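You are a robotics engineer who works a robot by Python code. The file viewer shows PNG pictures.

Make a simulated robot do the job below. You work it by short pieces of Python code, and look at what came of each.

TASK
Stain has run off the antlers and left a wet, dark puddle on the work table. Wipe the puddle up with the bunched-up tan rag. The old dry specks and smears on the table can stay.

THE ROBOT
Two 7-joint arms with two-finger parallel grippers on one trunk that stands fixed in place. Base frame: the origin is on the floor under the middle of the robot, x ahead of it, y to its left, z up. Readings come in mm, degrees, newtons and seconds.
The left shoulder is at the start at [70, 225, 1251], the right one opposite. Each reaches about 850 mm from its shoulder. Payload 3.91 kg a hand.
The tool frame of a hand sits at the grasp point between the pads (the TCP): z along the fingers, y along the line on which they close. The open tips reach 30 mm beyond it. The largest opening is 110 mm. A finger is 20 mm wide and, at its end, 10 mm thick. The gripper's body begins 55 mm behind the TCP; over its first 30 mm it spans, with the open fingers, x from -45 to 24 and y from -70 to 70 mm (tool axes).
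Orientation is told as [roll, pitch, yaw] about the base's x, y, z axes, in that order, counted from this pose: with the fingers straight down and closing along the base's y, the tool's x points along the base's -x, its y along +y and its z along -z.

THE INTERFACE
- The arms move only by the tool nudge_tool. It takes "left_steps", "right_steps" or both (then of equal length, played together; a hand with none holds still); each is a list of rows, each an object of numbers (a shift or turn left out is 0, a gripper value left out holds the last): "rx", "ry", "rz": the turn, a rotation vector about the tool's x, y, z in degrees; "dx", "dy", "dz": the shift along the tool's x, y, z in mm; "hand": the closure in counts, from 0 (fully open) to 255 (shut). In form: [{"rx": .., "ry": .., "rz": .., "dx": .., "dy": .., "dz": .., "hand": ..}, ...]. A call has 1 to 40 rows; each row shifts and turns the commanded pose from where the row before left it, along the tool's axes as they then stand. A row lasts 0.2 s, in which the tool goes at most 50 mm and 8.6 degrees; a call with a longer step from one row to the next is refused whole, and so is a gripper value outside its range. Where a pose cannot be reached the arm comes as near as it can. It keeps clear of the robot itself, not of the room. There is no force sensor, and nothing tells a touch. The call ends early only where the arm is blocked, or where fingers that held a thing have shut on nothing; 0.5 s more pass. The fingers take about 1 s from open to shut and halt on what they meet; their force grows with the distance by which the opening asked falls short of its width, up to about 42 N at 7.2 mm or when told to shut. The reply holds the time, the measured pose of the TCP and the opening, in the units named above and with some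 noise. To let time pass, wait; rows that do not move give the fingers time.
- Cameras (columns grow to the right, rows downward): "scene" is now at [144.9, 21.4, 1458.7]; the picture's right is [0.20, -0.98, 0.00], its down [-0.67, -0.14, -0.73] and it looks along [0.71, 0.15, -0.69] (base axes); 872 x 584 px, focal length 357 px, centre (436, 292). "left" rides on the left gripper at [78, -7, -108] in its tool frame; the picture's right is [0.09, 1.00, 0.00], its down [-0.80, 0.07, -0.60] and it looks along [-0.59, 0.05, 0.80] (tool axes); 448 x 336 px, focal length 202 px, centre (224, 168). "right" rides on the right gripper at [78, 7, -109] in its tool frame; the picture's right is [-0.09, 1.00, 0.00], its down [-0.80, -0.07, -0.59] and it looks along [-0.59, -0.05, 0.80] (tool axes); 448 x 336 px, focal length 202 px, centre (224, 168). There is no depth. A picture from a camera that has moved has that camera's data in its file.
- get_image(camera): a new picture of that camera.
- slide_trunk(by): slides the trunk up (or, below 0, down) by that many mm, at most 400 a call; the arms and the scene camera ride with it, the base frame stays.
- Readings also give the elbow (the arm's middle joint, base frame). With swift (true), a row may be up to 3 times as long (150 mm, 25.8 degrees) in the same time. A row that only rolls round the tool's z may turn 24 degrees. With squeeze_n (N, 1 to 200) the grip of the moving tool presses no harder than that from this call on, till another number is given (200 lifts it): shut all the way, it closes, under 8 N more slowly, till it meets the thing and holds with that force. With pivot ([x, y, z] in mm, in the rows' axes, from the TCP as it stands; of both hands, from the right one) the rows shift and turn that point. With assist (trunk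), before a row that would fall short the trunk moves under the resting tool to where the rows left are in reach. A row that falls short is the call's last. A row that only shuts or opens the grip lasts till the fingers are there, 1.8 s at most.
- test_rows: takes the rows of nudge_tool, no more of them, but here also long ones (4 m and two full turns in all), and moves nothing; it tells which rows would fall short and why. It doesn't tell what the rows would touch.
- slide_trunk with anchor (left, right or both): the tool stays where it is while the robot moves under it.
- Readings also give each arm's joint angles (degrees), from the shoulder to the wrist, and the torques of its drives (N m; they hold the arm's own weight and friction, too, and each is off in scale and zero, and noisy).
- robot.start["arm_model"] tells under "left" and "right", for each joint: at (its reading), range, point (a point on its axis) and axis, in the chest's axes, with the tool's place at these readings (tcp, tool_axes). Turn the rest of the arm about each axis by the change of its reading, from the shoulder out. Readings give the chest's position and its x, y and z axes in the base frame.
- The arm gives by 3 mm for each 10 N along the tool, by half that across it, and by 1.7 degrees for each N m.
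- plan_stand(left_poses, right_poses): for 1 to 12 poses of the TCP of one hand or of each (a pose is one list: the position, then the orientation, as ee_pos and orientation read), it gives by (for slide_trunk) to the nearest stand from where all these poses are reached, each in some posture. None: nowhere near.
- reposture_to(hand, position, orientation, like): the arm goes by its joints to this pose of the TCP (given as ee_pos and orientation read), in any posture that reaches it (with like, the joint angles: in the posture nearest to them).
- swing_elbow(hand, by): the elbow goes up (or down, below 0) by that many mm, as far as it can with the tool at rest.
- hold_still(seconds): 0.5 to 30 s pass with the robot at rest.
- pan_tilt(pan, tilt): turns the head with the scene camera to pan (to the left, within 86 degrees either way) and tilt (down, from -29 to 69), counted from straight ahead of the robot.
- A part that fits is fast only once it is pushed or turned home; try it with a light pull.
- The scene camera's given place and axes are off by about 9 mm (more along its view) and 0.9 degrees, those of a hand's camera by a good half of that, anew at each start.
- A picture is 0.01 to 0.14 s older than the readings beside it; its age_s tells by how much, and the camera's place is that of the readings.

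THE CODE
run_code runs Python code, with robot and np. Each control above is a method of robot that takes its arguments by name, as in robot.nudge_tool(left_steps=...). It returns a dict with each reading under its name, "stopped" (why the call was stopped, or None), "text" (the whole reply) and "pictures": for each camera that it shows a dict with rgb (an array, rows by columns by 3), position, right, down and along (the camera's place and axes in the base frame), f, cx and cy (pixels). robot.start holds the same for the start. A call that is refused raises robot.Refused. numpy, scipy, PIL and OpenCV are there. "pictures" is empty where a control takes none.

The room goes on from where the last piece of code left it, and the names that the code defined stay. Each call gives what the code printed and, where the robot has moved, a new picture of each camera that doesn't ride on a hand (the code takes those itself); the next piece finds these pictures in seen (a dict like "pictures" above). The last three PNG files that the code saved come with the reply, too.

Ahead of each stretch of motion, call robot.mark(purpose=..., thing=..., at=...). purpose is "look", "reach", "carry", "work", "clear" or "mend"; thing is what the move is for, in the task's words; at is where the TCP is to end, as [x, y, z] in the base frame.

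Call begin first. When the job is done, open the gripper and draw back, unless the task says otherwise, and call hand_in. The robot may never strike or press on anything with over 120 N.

Request:
begin()

```text
The code runs in /workdir/runs/start0.
t: 0.0
left_ee_pos: [407.7, 467.4, 1175.5]
left_orientation: [-0.1, 0.1, 0.0]
left_finger_gap: 109.6
left_joint angles: [-5.2, 130.8, 4.9, 98.1, -81.1, 39.8, 105.1]
left_joint torques: [8.52, 10.0, 5.62, -5.18, 0.0, 0.13, -0.06]
left_elbow: [107.1, 450.6, 1444.8]
right_ee_pos: [375.9, 26.5, 1265.2]
right_orientation: [-0.1, 0.0, 0.0]
right_finger_gap: 110.0
right_joint angles: [146.9, 7.7, -102.2, 93.8, -83.7, 55.8, 172.9]
right_joint torques: [13.42, 4.45, 4.18, -8.37, 0.08, -0.07, -0.08]
right_elbow: [235.8, -248.1, 1502.5]
trunk travel left (down, up): [-746.0, 194.0]
chest position: [5.1, 3.2, 1251.2]
chest axes: [[1.0, 0.0, -0.0032], [0.0, 1.0, -0.002], [0.0032, 0.002, 1.0]]
head pan, tilt: [11.6, 43.2]
at 0 s; pictures: scene
```

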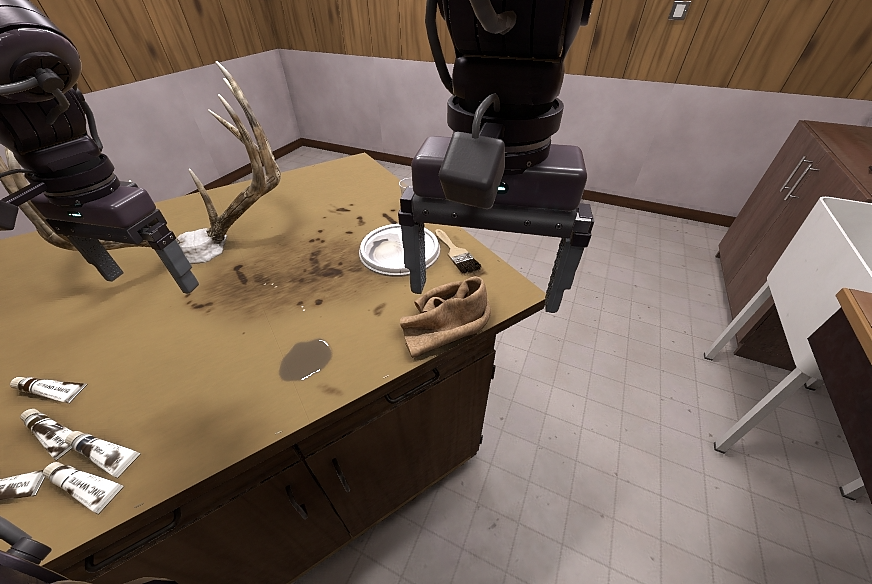

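```python
from PIL import Image
import json
print(robot.start.keys())
print(robot.start['arm_model'])
P0={}
for c in ['scene','left','right']:
    r=robot.get_image(camera=c)
    p=r['pictures'][c]; P0[c]=p
    print(c,{k:v for k,v in p.items() if k!='rgb'})
    im=Image.fromarray(p['rgb'])
    im.resize((im.width*2,im.height*2),Image.LANCZOS).save(c+'0.png')
```

```text
dict_keys(['stopped', 'text', 't', 'left_ee_pos', 'left_orientation', 'left_finger_gap', 'left_joint angles', 'left_joint torques', 'left_elbow', 'right_ee_pos', 'right_orientation', 'right_finger_gap', 'right_joint angles', 'right_joint torques', 'right_elbow', 'trunk travel left (down, up)', 'chest position', 'chest axes', 'head pan, tilt', 'pictures', 'arm_model'])
{'left': {'at': [-5.15, 130.83, 4.91, 98.13, -81.1, 39.8, 105.15], 'range': [[-66.0, 170.0], [-23.0, 147.0], [-147.0, 147.0], [2.0, 144.0], [-84.0, 84.0], [-115.0, 115.0], [-172.0, 172.0]], 'point': [[66.0, 152.5, 0.7], [66.0, 222.5, 0.8], [71.1, 290.5, 59.6], [103.0, 448.0, 196.3], [386.3, 416.6, 176.6], [399.1, 463.1, 119.2], [399.4, 463.2, 64.2]], 'axis': [[0.0, -1.0, -0.002], [0.9962, 0.0002, -0.0866], [-0.0566, -0.7554, -0.6528], [0.02, 0.6529, -0.7572], [-0.1973, -0.7399, -0.6432], [-0.9652, 0.2613, -0.0045], [-0.0054, -0.0026, 1.0]], 'slides': [False, False, False, False, False, False, False], 'tcp': [400.2, 463.6, -70.8], 'tool_axes': [[-1.0, 0.0, -0.0054], [0.0, 1.0, 0.0026], [0.0054, 0.0026, -1.0]]}, 'right': {'at': [146.95, 7.73, -102.25, 93.77, -83.7, 55.81, 172.88], 'range': [[-66.0, 170.0], [-23.0, 147.0], [-147.0, 147.0], [2.0, 144.0], [-84.0, 84.0], [-115.0, 115.0], [-172.0, 172.0]], 'point': [[66.0, -157.5, 0.1], [66.0, -227.5, 0.0], [114.4, -239.7, 74.8], [232.4, -248.9, 249.5], [304.3, 27.6, 249.7], [366.1, 20.0, 207.8],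 [366.4, 20.2, 152.9]], 'axis': [[0.0, -1.0, -0.002], [0.8399, 0.0011, -0.5427], [0.5378, -0.1361, 0.832], [-0.8053, 0.2091, 0.5547], [0.553, -0.0721, 0.83], [0.1239, 0.9923, 0.0036], [0.0055, 0.0029, -1.0]], 'slides': [False, False, False, False, False, False, False], 'tcp': [367.1, 20.6, 17.9], 'tool_axes': [[-1.0, -0.0001, -0.0055], [-0.0001, 1.0, 0.0029], [0.0055, 0.0029, -1.0]]}}
scene {'position': array([ 144.9,   21.4, 1458.7]), 'right': array([ 0.2013, -0.9795,  0.0013]), 'down': array([-0.6724, -0.1392, -0.727 ]), 'along': array([ 0.7123,  0.1455, -0.6866]), 'f': 357.0, 'cx': 436.0, 'cy': 292.0, 'age_s': 0.098}
left {'position': array([ 329.4,  462.8, 1282.9]), 'right': array([-0.086 ,  0.9963, -0.0024]), 'down': array([0.8009, 0.0706, 0.5945]), 'along': array([ 0.5924,  0.0491, -0.8041]), 'f': 201.7, 'cx': 224.0, 'cy': 168.0, 'age_s': 0.1}
right {'position': array([ 298.8,   32.7, 1373.2]), 'right': array([ 0.0887,  0.996 , -0.0015]), 'down': array([ 0.8013, -0.0705,  0.5941]), 'along': array([ 0.5916, -0.0539, -0.8043]), 'f': 201.7, 'cx': 224.0, 'cy': 168.0, 'age_s': 0.096}
at 0 s; pictures: scene0.png, left0.png, right0.png
```

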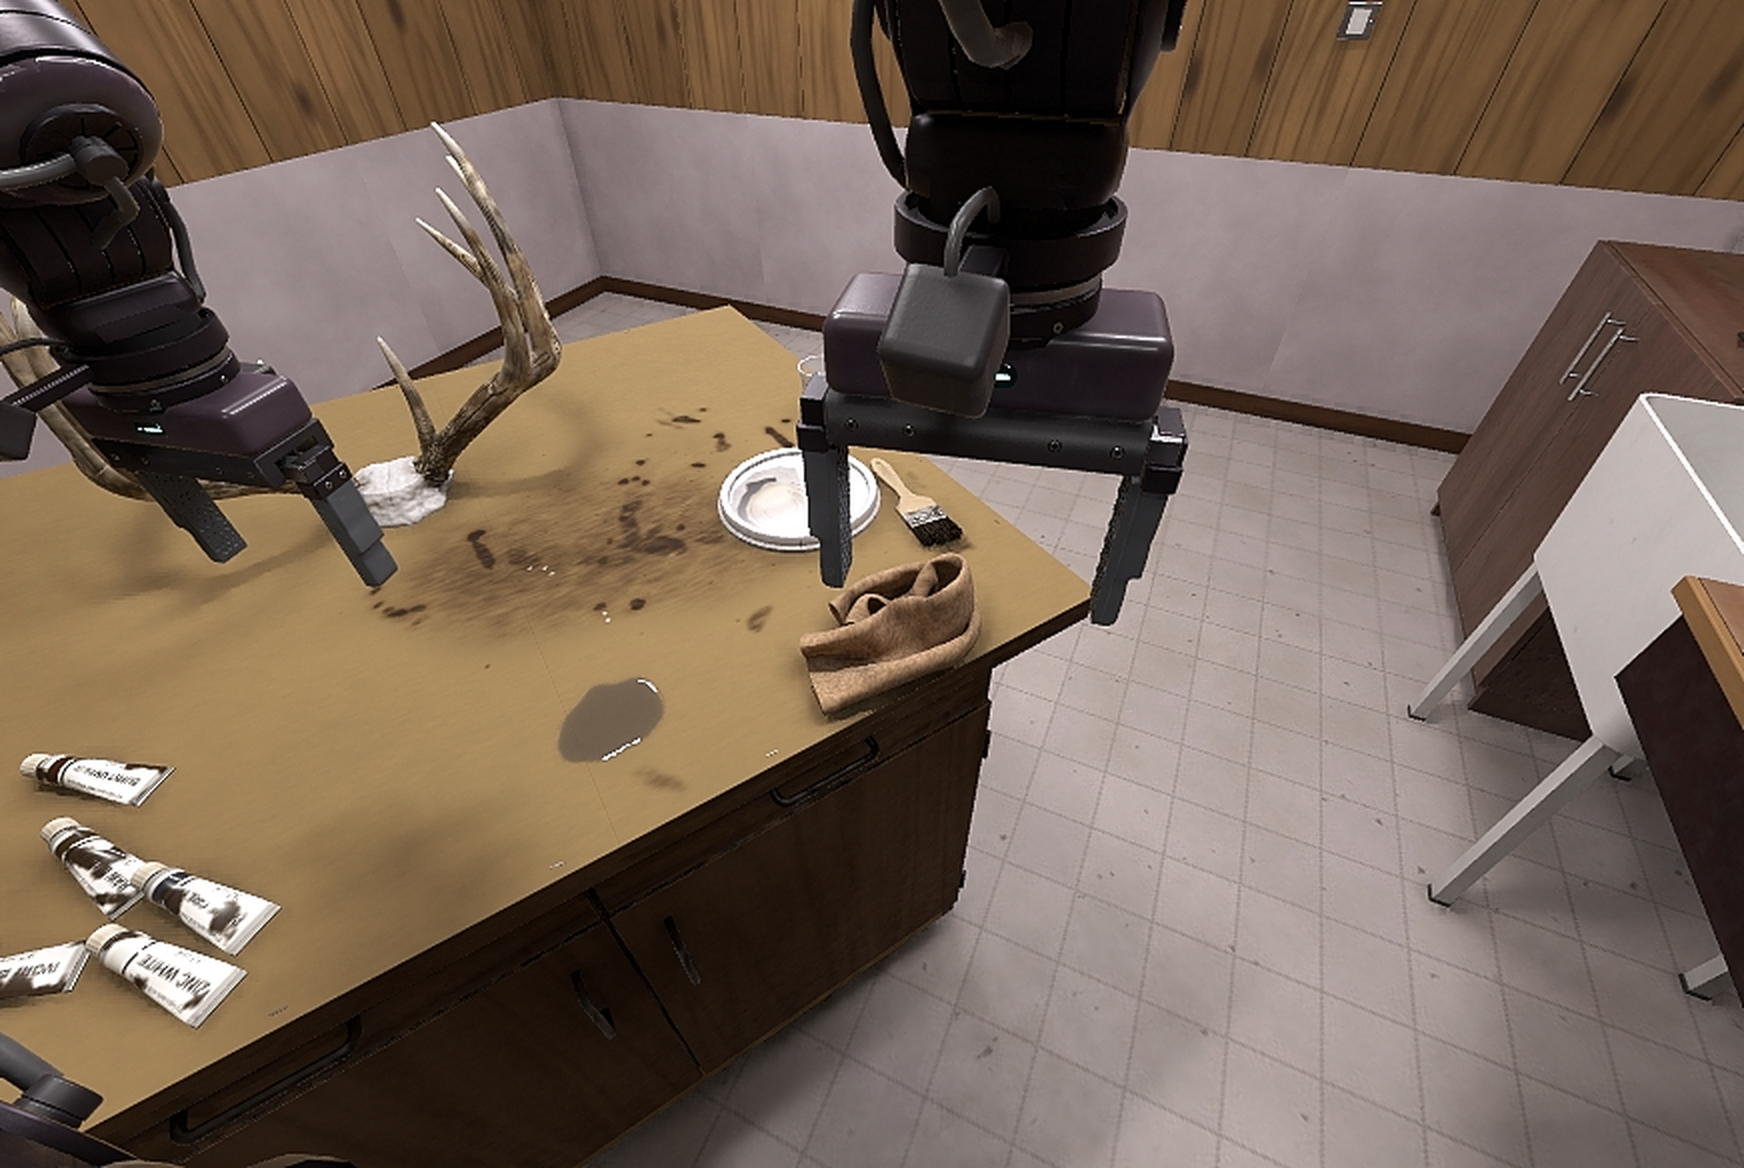

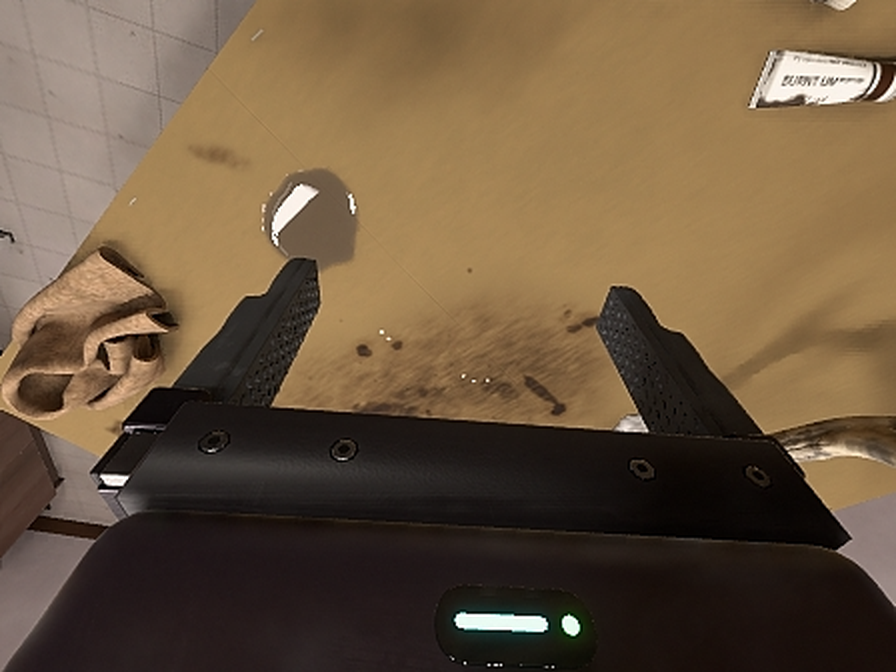

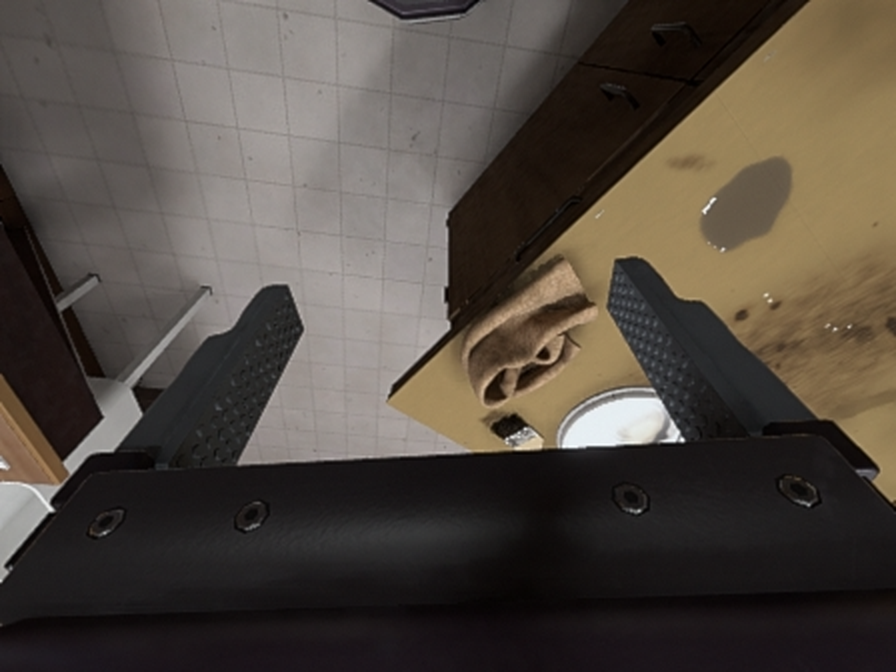

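```python
def ray(p,u,v):
    d=np.array(p['along'])+np.array(p['right'])*(u-p['cx'])/p['f']+np.array(p['down'])*(v-p['cy'])/p['f']
    return np.array(p['position'],float),d/np.linalg.norm(d)
def tri(obs):
    A=np.zeros((3,3));b=np.zeros(3);R=[]
    for p,u,v in obs:
        o,d=ray(p,u,v);M=np.eye(3)-np.outer(d,d);A+=M;b+=M@o;R.append((o,M))
    x=np.linalg.solve(A,b)
    return x.round(1),[round(float(np.linalg.norm(M@(x-o))),1) for o,M in R]
def onz(p,u,v,z):
    o,d=ray(p,u,v);return o+d*(z-o[2])/d[2]
def proj(p,X):
    d=np.array(X,float)-p['position'];z=d@p['along']
    return np.array([p['cx']+p['f']*(d@p['right'])/z,p['cy']+p['f']*(d@p['down'])/z]).T
S,L,Rr=P0['scene'],P0['left'],P0['right']
for n,s,l,r in [('speck',(637,604),(364,350),(741,315)),('speck2',(487,666),(470,270),(875,224)),('smear',(660,778),(213,155),(686,162)),('staple',(771,753),(132,201),(599,214)),('staple2',(557,864),(257,35),(768,57)),('puddle',(611,720),(309,217),(746,203))]:
    print(n,tri([(S,s[0]/2,s[1]/2),(L,l[0]/2,l[1]/2),(Rr,r[0]/2,r[1]/2)]),tri([(L,l[0]/2,l[1]/2),(Rr,r[0]/2,r[1]/2)]))
def crop(p,box,s,name):
    im=Image.fromarray(p['rgb']).crop(box);im.resize((im.width*s,im.height*s),Image.BICUBIC).save(name)
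crop(S,(380,255,510,375),8,'a.png');crop(L,(0,110,110,220),8,'b.png');crop(Rr,(215,115,315,215),8,'c.png')
```

```text
speck (array([629.5, 388.5, 916.6]), [9.6, 1.7, 9.2]) (array([624.2, 391.5, 925.6]), [2.8, 2.8])
speck2 (array([515.1, 497.4, 918.1]), [11.7, 2.8, 9.6]) (array([509.7, 498.9, 929. ]), [0.9, 0.9])
smear (array([427.8, 269.5, 919.3]), [6.2, 2.5, 4.4]) (array([425.4, 272.6, 921.7]), [0.3, 0.3])
staple (array([475. , 185.2, 916.6]), [5.4, 2.2, 5.0]) (array([473. , 189. , 920.4]), [1.6, 1.6])
staple2 (array([341.7, 320.8, 916.7]), [8.4, 2.9, 6.1]) (array([339.3, 324.7, 920.7]), [0.4, 0.4])
puddle (array([476.5, 343.2, 918.9]), [9.6, 3.8, 7.8]) (array([472.4, 347.5, 925.4]), [2.0, 2.0])
at 0 s; pictures: a.png, b.png, c.png
```

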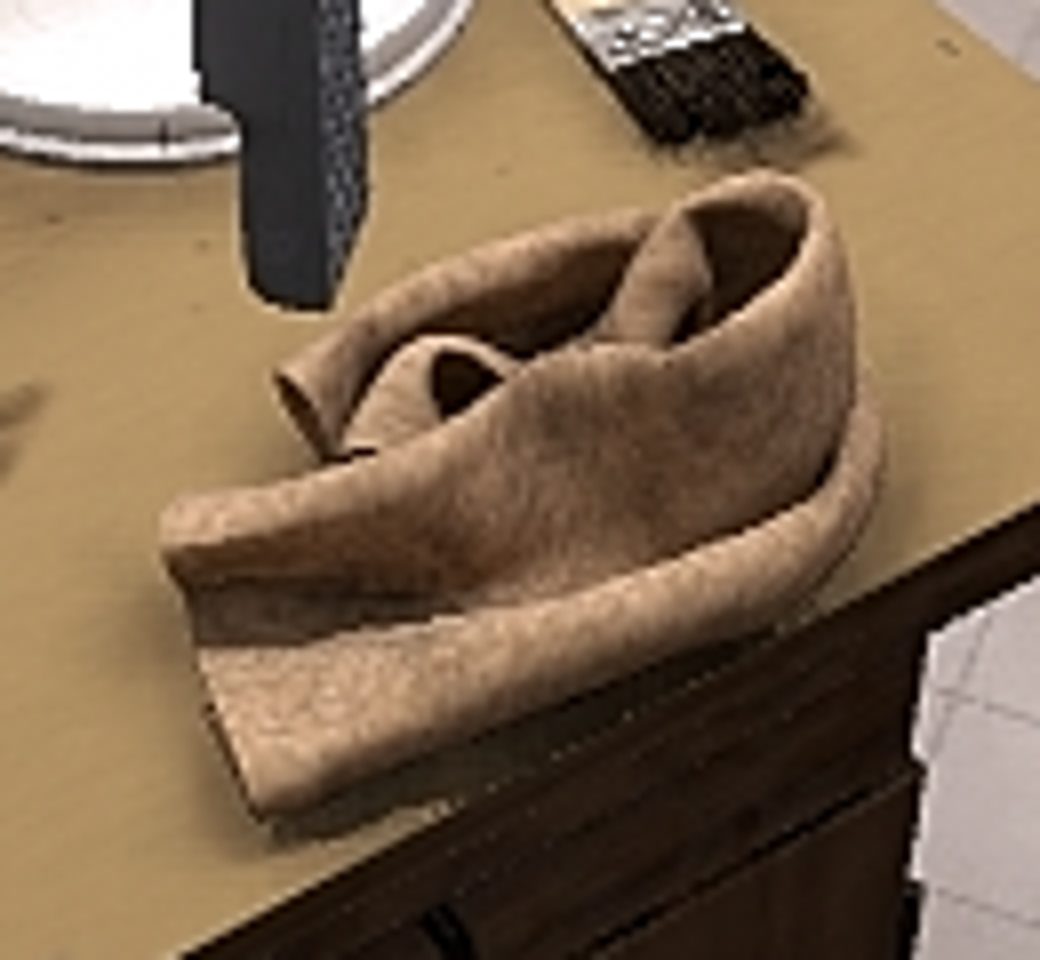

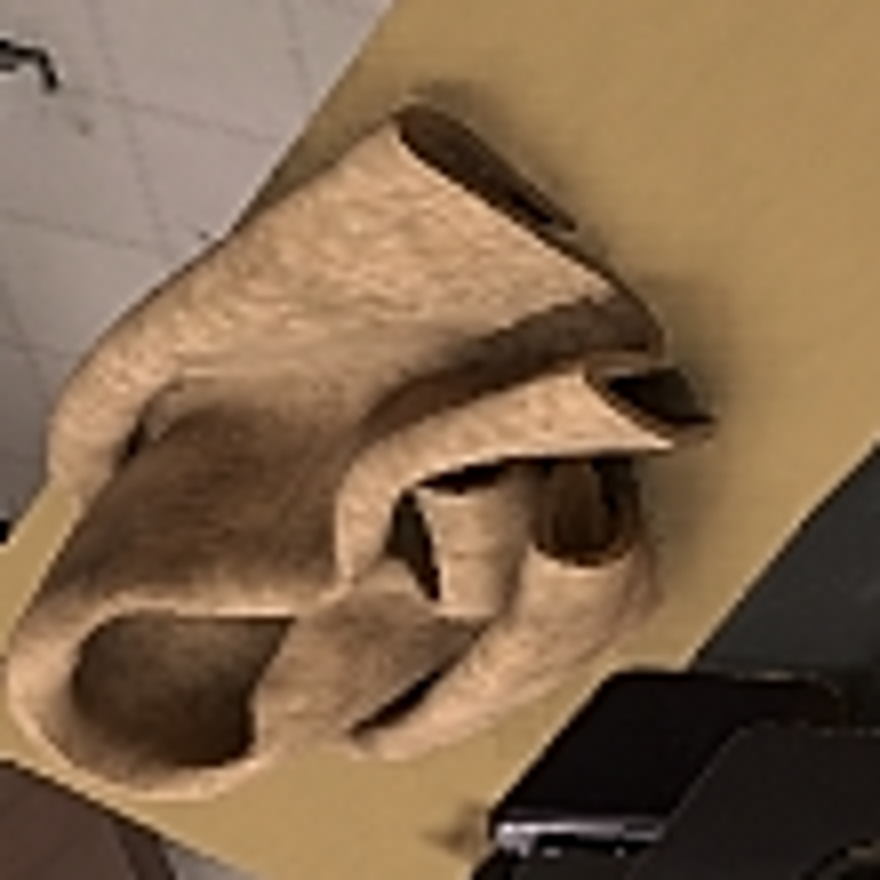

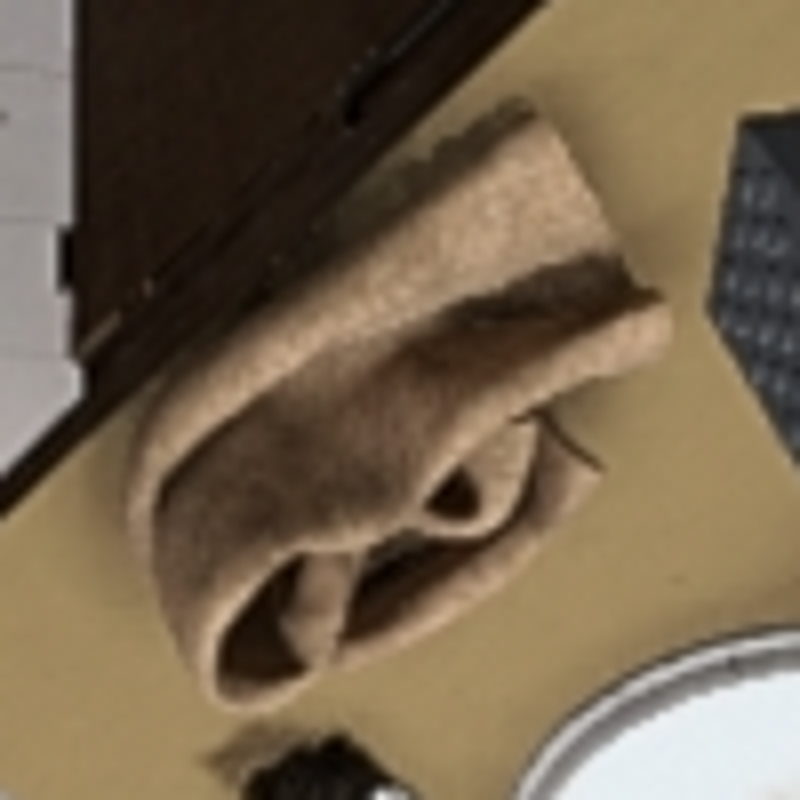

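```python
def a(u,v):return (S,380+u/8,255+v/8)
def b(u,v):return (L,u/8,110+v/8)
def c(u,v):return (Rr,215+u/8,115+v/8)
for n,x,y,z in [('A',a(262,815),b(400,115),c(535,115)),('B',a(165,545),b(590,372),c(660,298)),('B2',a(175,500),b(680,447),c(665,350)),('C',a(277,372),b(590,565),c(603,470)),('D',a(790,185),b(50,740),c(225,700)),('E',a(580,350),b(335,590),c(400,520)),('F',a(200,648),b(610,290),c(620,255))]:
    print(n,tri([x,y,z]),tri([y,z]))
import cv2
def ortho(p,z,x0,x1,y0,y1,s=2):
    xs=np.arange(x1,x0,-1/s);ys=np.arange(y1,y0,-1/s)
    X,Y=np.meshgrid(xs,ys,indexing='ij')
    uv=proj(p,np.stack([X.ravel(),Y.ravel(),np.full(X.size,z)],1)).reshape(X.shape+(2,)).astype(np.float32)
    im=cv2.remap(p['rgb'],uv[...,0]-.5,uv[...,1]-.5,cv2.INTER_CUBIC)
    im=im.copy()
    for x in range(int(np.ceil(x0/50))*50,int(x1),50):
        for y in range(int(np.ceil(y0/50))*50,int(y1),50):
            cv2.drawMarker(im,(int((y1-y)*s),int((x1-x)*s)),(0,255,255),cv2.MARKER_CROSS,6,1)
        cv2.putText(im,str(x),(0,int((x1-x)*s)),0,.4,(0,255,255),1)
    for y in range(int(np.ceil(y0/50))*50,int(y1),50):
        cv2.putText(im,str(y),(int((y1-y)*s)-10,12),0,.4,(0,255,255),1)
    return im
for n,p in zip('abc',[S,L,Rr]):
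    Image.fromarray(ortho(p,920,250,850,-150,600,1.5)).save(n+'.png')
```

```text
A (array([520.5, 146.2, 927.3]), [5.3, 2.3, 5.9]) (array([518.6, 150.3, 931.8]), [2.7, 2.7])
B (array([575.6, 183.4, 949.4]), [5.4, 2.1, 5.7]) (array([572.9, 187.2, 953.5]), [2.3, 2.3])
B2 (array([603.3, 190.4, 937.9]), [7.2, 0.5, 6.9]) (array([600.3, 195. , 944.1]), [1.1, 1.1])
C (array([632. , 169.4, 958.3]), [5.8, 2.1, 7.0]) (array([629.4, 173.2, 963.1]), [3.4, 3.4])
D (array([ 674.4,   45.8, 1001.7]), [1.1, 9.6, 9.8]) (array([ 673.6,   46.9, 1002.5]), [9.6, 9.6])
E (array([646.4, 100.1, 961.9]), [9.6, 4.1, 9.8]) (array([640.1, 108. , 968. ]), [3.8, 3.8])
F (array([569.9, 175.7, 923.8]), [7.2, 3.9, 9.3]) (array([567.3, 180.6, 930.3]), [5.3, 5.3])
at 0 s; pictures: a.png, b.png, c.png
```

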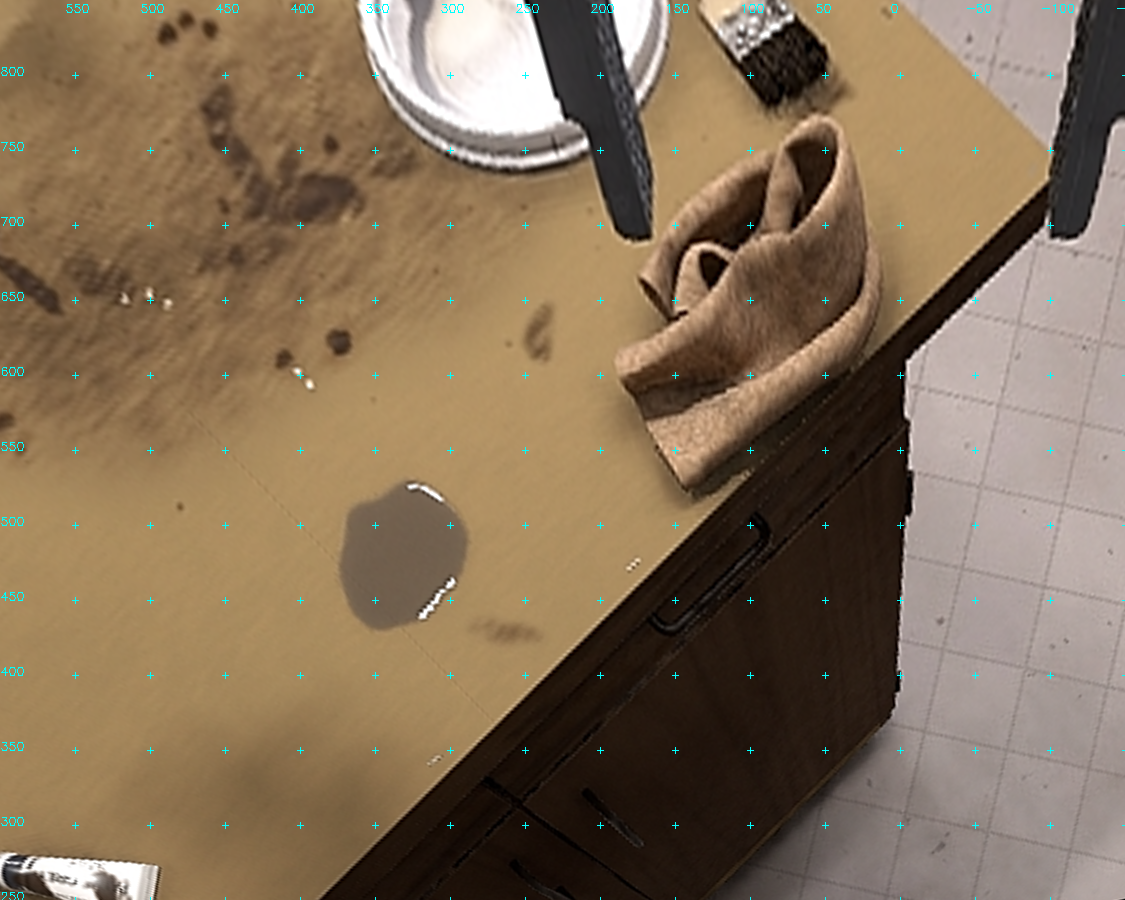

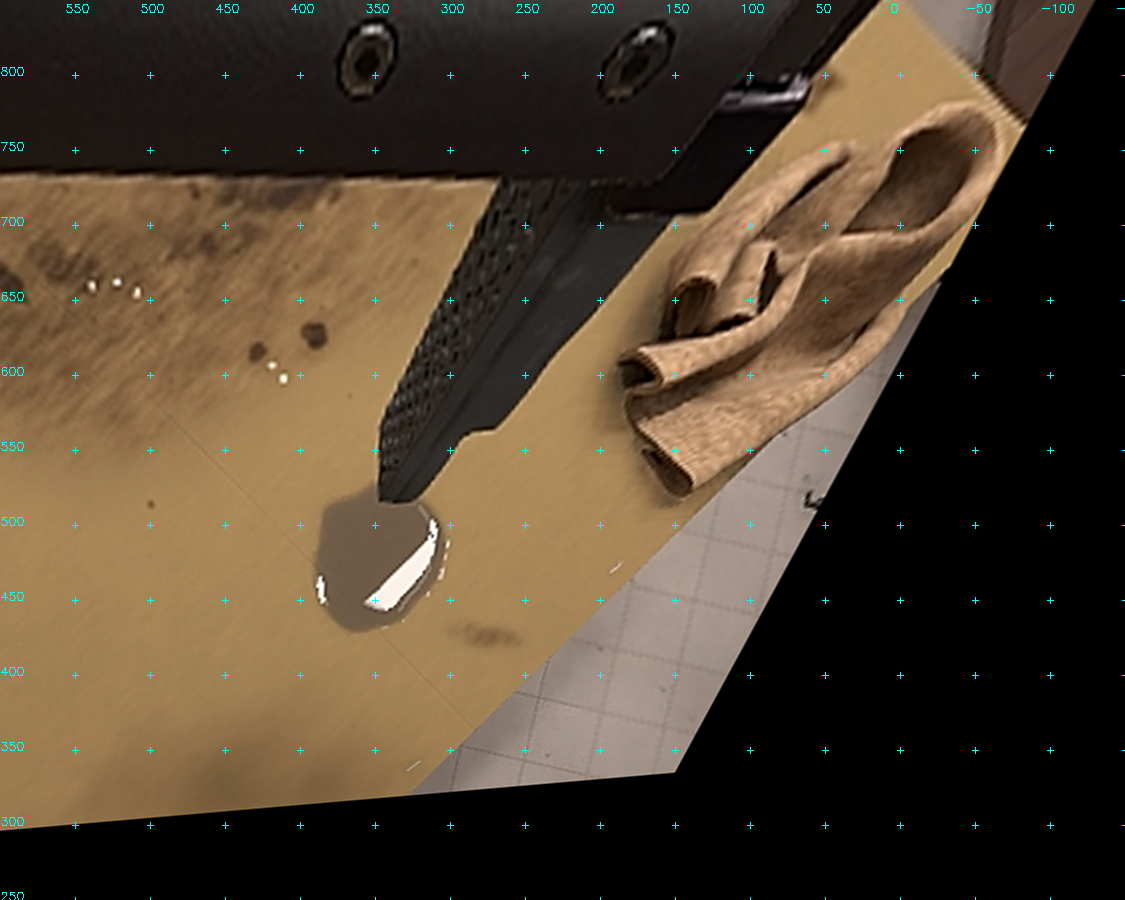

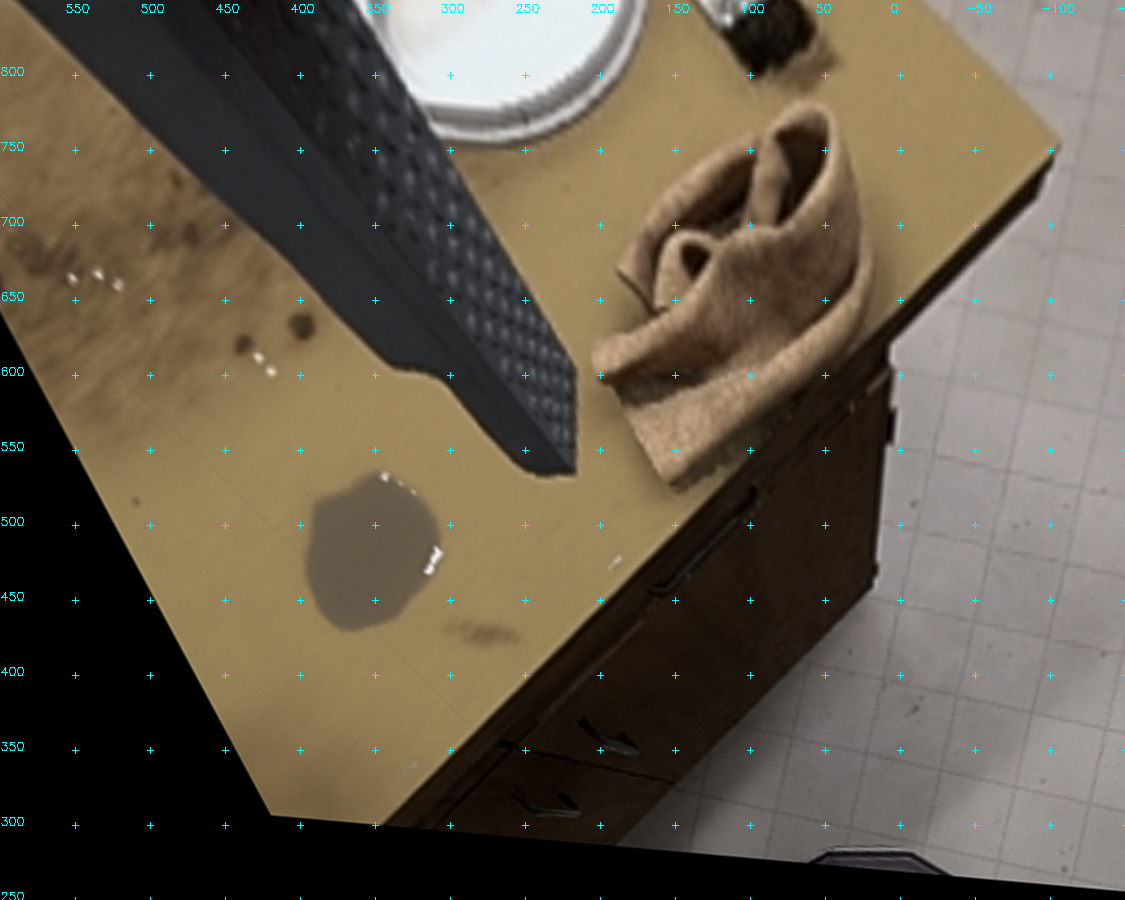

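```python
from scipy.spatial.transform import Rotation as Rot
from scipy.optimize import least_squares
def o2px(p,u,v): # from ortho picture coords to px
    return proj(p,[850-v/1.5,600-u/1.5,920])
F=[((339,342),(314,335),(302,326)),((180,507),(151,504),(136,501)),((284,358),(257,352),(244,344)),((297,371),(272,365),(259,357)),((310,384),(283,379),(271,371)),((125,298),(92,286),(72,278)),((150,293),(117,282),(98,274)),((167,303),(137,293),(118,284)),((633,565),(616,568),(615,562)),((434,761),(414,766),(410,769)),((508,631),(488,636),(486,633))]
obs=[(i,j,o2px(p,*f[j])) for i,f in enumerate(F) for j,p in enumerate([S,L,Rr])]
def adj(p,e):
    R=Rot.from_rotvec(np.radians(e[3:])).as_matrix();q=dict(p)
    q['position']=p['position']+e[:3]
    for k in['right','down','along']:q[k]=R@p[k]
    return q
def res(x):
    cams=[adj(p,x[6*j:6*j+6]) for j,p in enumerate([S,L,Rr])];z=x[18];pts=x[19:].reshape(-1,2)
    r=[(proj(cams[j],[*pts[i],z])-uv)/.4 for i,j,uv in obs]
    sg=np.array([6]*3+[.55]*3+([3]*3+[.3]*3)*2)
    return np.concatenate(r+[x[:18]/sg])
x0=np.concatenate([np.zeros(18),[920],np.array([[850-f[1][1]/1.5,600-f[1][0]/1.5] for f in F]).ravel()])
s=least_squares(res,x0);print(s.x[:19].round(2),s.cost,np.sqrt(np.linalg.inv(s.jac.T@s.jac)[18,18]))
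S1,L1,R1=[adj(p,s.x[6*j:6*j+6]) for j,p in enumerate([S,L,Rr])]
def a(u,v):return (S1,380+u/8,255+v/8)
def b(u,v):return (L1,u/8,110+v/8)
def c(u,v):return (R1,215+u/8,115+v/8)
for n,x,y,z in [('A',a(262,815),b(400,115),c(535,115)),('B',a(165,545),b(590,372),c(660,298)),('B2',a(175,500),b(680,447),c(665,350)),('C',a(277,372),b(590,565),c(603,470)),('D',a(770,180),b(130,785),c(245,705)),('E',a(580,350),b(335,590),c(400,520)),('G',a(660,350),b(290,617),c(330,548)),('H',a(440,352),b(435,597),c(470,515))]:
    print(n,tri([x,y,z]))
def Rof(o): return Rot.from_euler('xyz',o,degrees=True).as_matrix()@np.diag([-1,1,-1.])
def rows_for(p0,R0,poses,hands=None):
    rows=[];p=np.array(p0,float);R=R0
    for i,(q,Q) in enumerate(poses):
        d=R.T@(np.array(q)-p);rv=np.degrees(Rot.from_matrix(R.T@Q).as_rotvec())
        row=dict(dx=float(d[0]),dy=float(d[1]),dz=float(d[2]),rx=float(rv[0]),ry=float(rv[1]),rz=float(rv[2]))
        if hands is not None and hands[i] is not None: row['hand']=int(hands[i])
        rows.append(row);p=np.array(q,float);R=Q
    return rows
st=robot.start
Rg=Rof([0,0,-55])
rows=rows_for(st['left_ee_pos'],Rof(st['left_orientation']),[([620,125,1080],Rg),([630,110,965],Rg),([630,110,1000],Rg),([478,345,1000],Rg),([430,400,960],Rg),([540,400,960],Rg),([430,290,960],Rg)])
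print(robot.test_rows(left_steps=rows)['text'])
```

```text
[-1.0690e+01 -3.3200e+00  7.7900e+00  7.2000e-01 -4.9000e-01  1.9000e-01
  1.2000e-01 -9.4000e-01  3.0700e+00 -2.0000e-01 -2.0000e-02  2.3000e-01
  2.5500e+00  1.7700e+00 -5.0200e+00 -2.7000e-01  1.7000e-01 -2.9000e-01
  9.2145e+02] 11.161737392196672 4.793718900630728
A (array([518.8, 147.2, 932.8]), [0.8, 0.2, 0.9])
B (array([573.8, 184.3, 954.6]), [1.3, 0.2, 1.2])
B2 (array([601.5, 191.3, 943.1]), [0.9, 2.1, 1.5])
C (array([630.1, 170.4, 963.2]), [0.4, 0.2, 0.3])
D (array([688.3,  53.6, 998. ]), [1.7, 0.7, 2.0])
E (array([644.6, 101.3, 966.7]), [6.2, 1.9, 5.1])
G (array([658.1,  80.8, 961.3]), [3.5, 0.3, 3.5])
H (array([641.4, 129.5, 967.4]), [1.4, 0.1, 1.4])
left hand would fall short: row 1, 2, 3, 4 (row 1: joint 2, 5 at its end (1 is at the shoulder); short by 135.0 mm and 18.0 degrees; another posture of the arm reaches the last pose; with assist the robot looks for a place from which the rows are in reach)
at 0 s; pictures: scene
```

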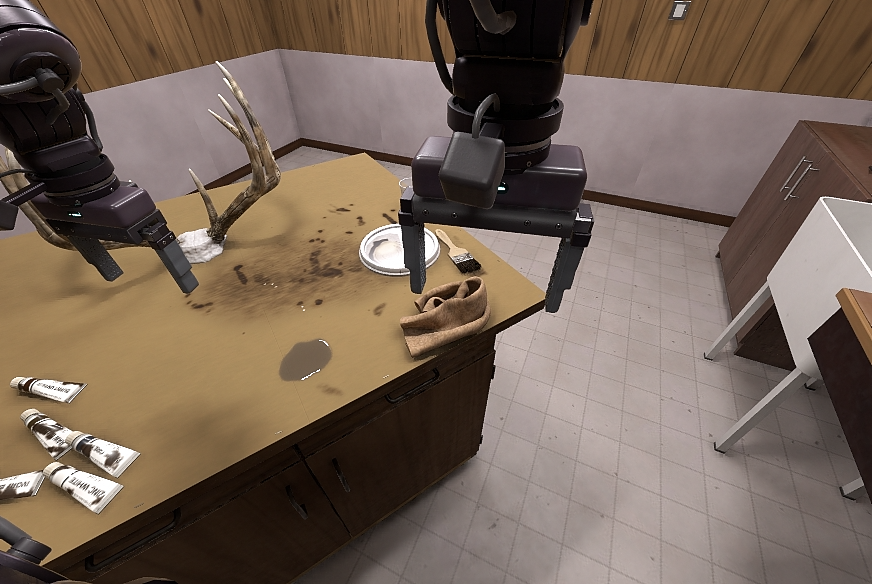

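```python
np.set_printoptions(suppress=True,precision=1)
AM=robot.start['arm_model'];CP=np.array(st['chest position']);CA=np.array(st['chest axes']).T
def fk(h,q,dz=0,allp=False):
    m=AM[h];R=np.eye(3);t=np.zeros(3);pts=[]
    for i in range(7):
        ax=np.array(m['axis'][i]);ax/=np.linalg.norm(ax);p=np.array(m['point'][i])
        pts.append(R@p+t)
        Ri=Rot.from_rotvec(ax*np.radians(q[i]-m['at'][i])).as_matrix()
        t=t+R@(p-Ri@p);R=R@Ri
    off=CP+[0,0,dz]
    P=CA@(R@np.array(m['tcp'])+t)+off;Q=CA@R@np.array(m['tool_axes']).T
    if allp:return P,Q,np.array(pts)@CA.T+off
    return P,Q
print(fk('left',st['left_joint angles']))
def ik(h,P,Q,q0,dz=0,w=.01):
    rg=np.array(AM[h]['range']);mid=rg.mean(1);hw=(rg[:,1]-rg[:,0])/2
    def f(q):
        p,R=fk(h,q,dz)
        return np.concatenate([p-P,5*np.degrees(Rot.from_matrix(R.T@Q).as_rotvec()),w*(q-q0),1.5*((q-mid)/hw)**6])
    s=least_squares(f,np.clip(q0,rg[:,0]+.1,rg[:,1]-.1),bounds=(rg[:,0],rg[:,1]),max_nfev=60)
    return s.x,np.linalg.norm(s.fun[:6])
for yaw in [-55,125]:
  Rg=Rof([0,0,yaw])
  for h in ['left','right']:
    rows=rows_for(st[h+'_ee_pos'],Rof(st[h+'_orientation']),[([620,125,1080],Rg),([630,110,965],Rg),([630,110,1000],Rg),([478,345,1000],Rg),([430,400,960],Rg),([540,400,960],Rg),([430,290,960],Rg)])
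    print(yaw,h,robot.test_rows(**{h+'_steps':rows})['text'])
    print(robot.plan_stand(**{h+'_poses':[[*p,0,0,yaw] for p in [[620,125,1080],[630,110,965],[430,400,960],[540,400,960],[430,290,960]]]})['text'])
rng=np.random.default_rng(0)
for h in ['left','right']:
  rg=np.array(AM[h]['range'])
  for k in range(10):
    q,e=ik(h,np.array([630,110,965]),Rof([0,0,-55]),rng.uniform(rg[:,0],rg[:,1]) if k else np.array(st[h+'_joint angles']))
    print(h,q,round(e,1),fk(h,q,0,True)[2][3])
```

```text
(array([ 405. ,  466.8, 1177.8]), array([[-1.,  0.,  0.],
       [ 0.,  1.,  0.],
       [-0.,  0., -1.]]))
-55 left left hand would fall short: row 1, 2, 3, 4 (row 1: joint 2, 5 at its end (1 is at the shoulder); short by 135.0 mm and 18.0 degrees; another posture of the arm reaches the last pose; with assist the robot looks for a place from which the rows are in reach)
by: 0.0
-55 right right hand would fall short: row 1, 2, 3, 4, 5, 6, 7 (row 1: joint 5, 7 at its end (1 is at the shoulder); short by 316.0 mm and 54.0 degrees; no clear posture reaches the last pose from here; it does with the tool turned by [30.0, -5.0, 0.0] degrees about the base axes; with assist the robot looks for a place from which the rows are in reach)
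by: None
125 left left hand would fall short: row 1, 2, 3, 4, 5, 6, 7 (row 1: joint 5, 7 at its end (1 is at the shoulder); short by 255.0 mm and 77.0 degrees; another posture of the arm reaches the last pose; with assist the robot looks for a place from which the rows are in reach)
by: 0.0
125 right right hand would fall short: row 1, 2, 3, 4, 5, 6, 7 (row 1: the arm would meet the robot's body; short by 142.0 mm and 55.0 degrees; no clear posture reaches the last pose from here; it does with the tool turned by [30.0, -5.0, 0.0] degrees about the base axes; with assist the robot looks for a place from which the rows are in reach)
by: None
left [-66.  147.   53.3  90.6 -53.3  17.1  94.4] 106.6 [ 313.8  375.6 1346.4]
left [ 101.7    3.6 -128.6   49.5  -67.1   33.    83.6] 0.0 [ 367.9  229.1 1300. ]
left [ 80.4 -20.6 147.    2.  -84.  115.   60.6] 81.6 [ 349.1  130.5 1187.1]
left [ 103.5  -23.   140.1   46.9   64.2   39.1 -172. ] 7.2 [ 348.2  120.3 1302.1]
left [-66.  147.   53.3  90.6 -53.3  17.1  94.4] 106.6 [ 313.8  375.6 1346.4]
left [ 80.4 -20.6 147.    2.  -84.  115.   60.6] 81.6 [ 349.1  130.5 1187.1]
left [ -66.   147.    32.3   55.7   84.   115.  -149.9] 292.5 [ 313.2  380.1 1340.6]
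left [ 146.7  -23.  -147.   110.7  -20.3   15.8 -172. ] 274.4 [ 234.6   98.4 1469.4]
left [  98.1    4.5 -120.    45.4  -74.    26.2   77.5] 0.0 [ 370.   231.9 1283.9]
left [  61.6  -11.4   22.2   33.5  -84.  -115.    27.3] 5.2 [ 340.1  173.7 1127.3]
right [ 72.  -23.  -10.7  15.2 -48.7 -84.3 128.7] 21.8 [ 338.4 -103.6 1185. ]
right [ 84.6 -23.  147.    2.   70.1  54.5 -29.8] 44.2 [ 348.7 -117.1 1208.1]
right [ 71.9 -23.  -10.7  15.2 -48.6 -84.3 128.7] 21.8 [ 338.4 -103.6 1184.9]
right [170.  147.  147.  130.3 -11.5 -63.1 115.7] 361.3 [  42.9 -378.6  994.9]
right [-66.  147.   62.7  89.3 -55.2  22.3 172. ] 311.7 [ 313.5 -372.8 1349.2]
right [110.5 -22.9 147.  126.9  84.  -43.8 172. ] 463.9 [ 339.8 -117.8 1334.1]
right [ 170.   147.   147.   138.9  -56.6  -69.6 -172. ] 426.6 [  42.9 -378.6  994.9]
right [ 84.6 -23.  147.    2.   70.1  54.5 -29.8] 44.2 [ 348.7 -117.1 1208.1]
right [ 71.9 -23.  -10.7  15.2 -48.6 -84.3 128.7] 21.8 [ 338.4 -103.6 1184.9]
right [ 71.9 -23.  -10.6  15.2 -48.6 -84.3 128.7] 21.8 [ 338.3 -103.6 1184.9]
at 0 s; pictures: scene
```

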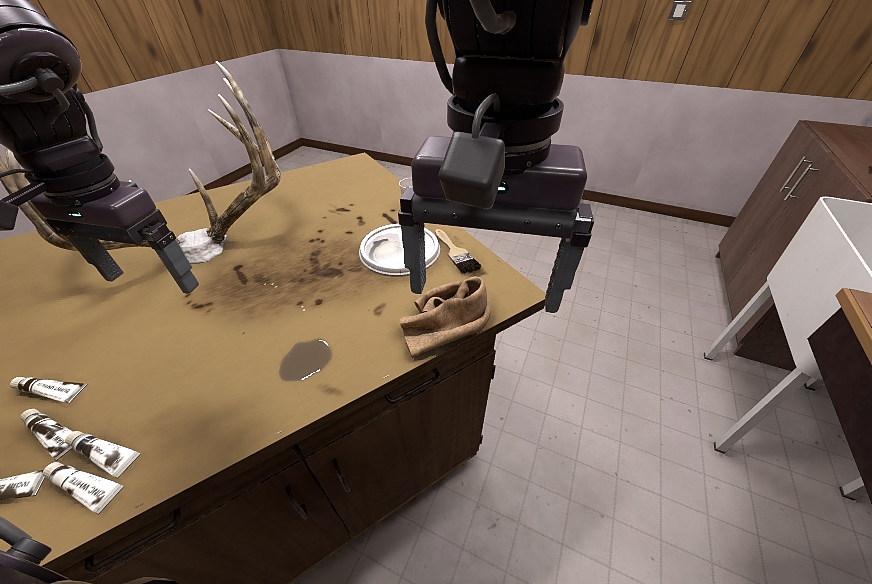

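```python
Rg=Rof([0,0,-55])
q=np.array([101.7,3.6,-128.6,49.5,-67.1,33,83.6])
for P in [[630,110,965],[630,110,1000],[550,230,990],[478,345,965],[430,400,960],[540,400,960],[430,290,960],[550,230,990],[630,110,1000],[625,118,1060],[620,125,1085]]:
    q,e=ik('left',np.array(P),Rg,q);print(P,q,round(e,1),fk('left',q,0,True)[2][3])
qpre=q.copy()
q0=np.array(st['left_joint angles'])
for t in np.linspace(0,1,11):
    P,Q,pts=fk('left',q0+(qpre-q0)*t,0,True);print(round(t,1),P,Q[:,2],pts[3],pts[5])
print('skull',onz(S1,200,255,921),onz(L1,315,212,935))
for z in [950,1000,1050,1100,1200,1250]:
    print(z,'R elbow',onz(S1,277,180,z),'R tip',onz(S1,217,62,z),'L elbow',onz(S1,55,242,z))
```

```text
[630, 110, 965] [ 100.6    3.9 -126.1   48.2  -69.4   31.    81.7] 0.0 [ 368.6  230.1 1295.1]
[630, 110, 1000] [ 105.3    3.9 -127.9   50.2  -70.3   34.9   82.4] 0.0 [ 364.2  230.1 1318.8]
[550, 230, 990] [ 112.    33.8 -125.    84.7  -69.4   20.1   83.9] 0.0 [ 315.   379.1 1337.7]
[478, 345, 965] [ 113.6   58.3 -126.3   98.   -72.6    9.9   72.3] 0.0 [ 233.1  472.4 1309.3]
[430, 400, 960] [ 116.7   72.2 -127.4  103.3  -76.7    5.    64. ] 0.0 [ 171.9  506.6 1288.4]
[540, 400, 960] [ 107.7   51.2 -125.2   75.5  -72.    15.8   58.4] 0.0 [ 265.9  449.4 1301.3]
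[430, 290, 960] [ 113.8   59.4 -125.   112.3  -72.5    5.6   85.1] 0.0 [ 228.4  475.7 1308.1]
[550, 230, 990] [ 111.7   34.  -124.4   84.5  -69.9   19.8   83.7] 0.0 [ 315.1  379.8 1336.2]
[630, 110, 1000] [ 105.4    3.8 -128.1   50.3  -70.1   35.1   82.5] 0.0 [ 364.1  230.  1319.2]
[625, 118, 1060] [ 113.9    4.6 -131.4   54.5  -71.4   41.7   83. ] 0.0 [ 351.1  234.9 1360.8]
[620, 125, 1085] [ 117.8    5.5 -132.9   57.1  -71.6   44.3   83.2] 0.0 [ 343.   240.  1379.1]
0.0 [ 405.   466.8 1177.8] [ 0.  0. -1.] [ 108.9  451.7 1446.1] [ 404.7  466.8 1367.8]
0.1 [ 384.8  505.8 1138. ] [ 0.1 -0.2 -1. ] [  73.6  491.4 1392.2] [ 367.9  547.1 1322.7]
0.2 [ 382.7  505.1 1078.9] [ 0.2 -0.4 -0.9] [  64.   516.6 1327.3] [ 354.2  586.1 1248.4]
0.3 [ 401.7  466.4 1020.1] [ 0.2 -0.6 -0.8] [  82.2  526.  1264.1] [ 371.7  581.1 1168.5]
0.4 [434.1 398.4 976.9] [ 0.1 -0.7 -0.7] [ 124.6  519.3 1214.5] [ 414.9  537.6 1104.8]
0.5 [468.2 315.7 955.2] [-0.  -0.8 -0.6] [ 182.7  497.6 1187.5] [ 470.2  466.8 1070.3]
0.6 [496.  234.9 951.7] [-0.1 -0.8 -0.6] [ 245.4  462.4 1187.6] [ 523.4  383.3 1067.3]
0.7 [518.1 170.6 960.4] [-0.3 -0.7 -0.7] [ 300.8  416.2 1214. ] [ 565.6  300.6 1090.6]
0.8 [542.2 131.7 979.5] [-0.3 -0.5 -0.8] [ 339.2  361.8 1260.9] [ 595.2  228.5 1134.1]
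0.9 [ 576.4  119.  1016.4] [-0.2 -0.3 -0.9] [ 353.9  302.1 1319.5] [ 613.5  170.9 1195.3]
1.0 [ 620.  125. 1085.] [ 0. -0. -1.] [ 343.   240.  1379.1] [ 619.9  125.1 1275. ]
skull [730.  765.6 921. ] [706.1 728.6 935. ]
950 R elbow [1105.7  755.4  950. ] R tip [2773.7 2195.4  950. ] L elbow [ 675.  1131.4  950. ]
1000 R elbow [1011.7  684.  1000. ] R tip [2518.2 1984.6 1000. ] L elbow [ 622.6 1023.6 1000. ]
1050 R elbow [ 917.6  612.6 1050. ] R tip [2262.7 1773.8 1050. ] L elbow [ 570.3  915.8 1050. ]
1100 R elbow [ 823.6  541.3 1100. ] R tip [2007.2 1563.  1100. ] L elbow [ 517.9  808.  1100. ]
1200 R elbow [ 635.5  398.5 1200. ] R tip [1496.1 1141.5 1200. ] L elbow [ 413.2  592.5 1200. ]
1250 R elbow [ 541.4  327.1 1250. ] R tip [1240.6  930.7 1250. ] L elbow [ 360.9  484.7 1250. ]
at 0 s; pictures: none, as the robot has not moved
```

```python
robot.mark(purpose='reach',thing='bunched-up tan rag',at=[622,118,1100])
qpre,e=ik('left',np.array([622,118,1100]),Rg,qpre);print(qpre,e)
try:
    r=robot.reposture_to(hand='left',position=[622,118,1100],orientation=[0,0,-55],like=[float(x) for x in qpre]);print(r['text'])
    r=robot.get_image(camera='left');L2=r['pictures']['left'];crop(L2,(0,0,448,336),3,'a.png')
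except robot.Refused as ex: print('refused',ex)
```

```text
[ 119.1    3.2 -134.7   55.   -71.9   47.6   82.8] 0.018632761240816146
t: 6.2
left_ee_pos: [620.5, 116.9, 1099.8]
left_orientation: [0.0, -0.1, -55.2]
left_finger_gap: 109.6
left_joint angles: [118.8, 4.7, -131.2, 55.7, -74.7, 44.6, 81.3]
left_joint torques: [18.9, 0.99, 3.87, -5.45, 0.14, 0.0, 0.02]
left_elbow: [340.2, 234.2, 1383.8]
right_ee_pos: [375.1, 24.5, 1266.1]
right_orientation: [-0.1, 0.1, 0.0]
right_finger_gap: 110.0
right_joint angles: [147.1, 7.4, -102.1, 93.6, -83.9, 56.0, 172.9]
right_joint torques: [13.66, 4.03, 3.93, -8.7, 0.09, -0.1, -0.09]
right_elbow: [238.8, -241.7, 1500.9]
trunk travel left (down, up): [-746.0, 194.0]
chest position: [5.2, 1.2, 1250.3]
chest axes: [[1.0, 0.0, -0.0042], [0.0, 1.0, -0.0003], [0.0042, 0.0003, 1.0]]
head pan, tilt: [11.6, 43.2]
at 6 s; pictures: scene, a.png
```

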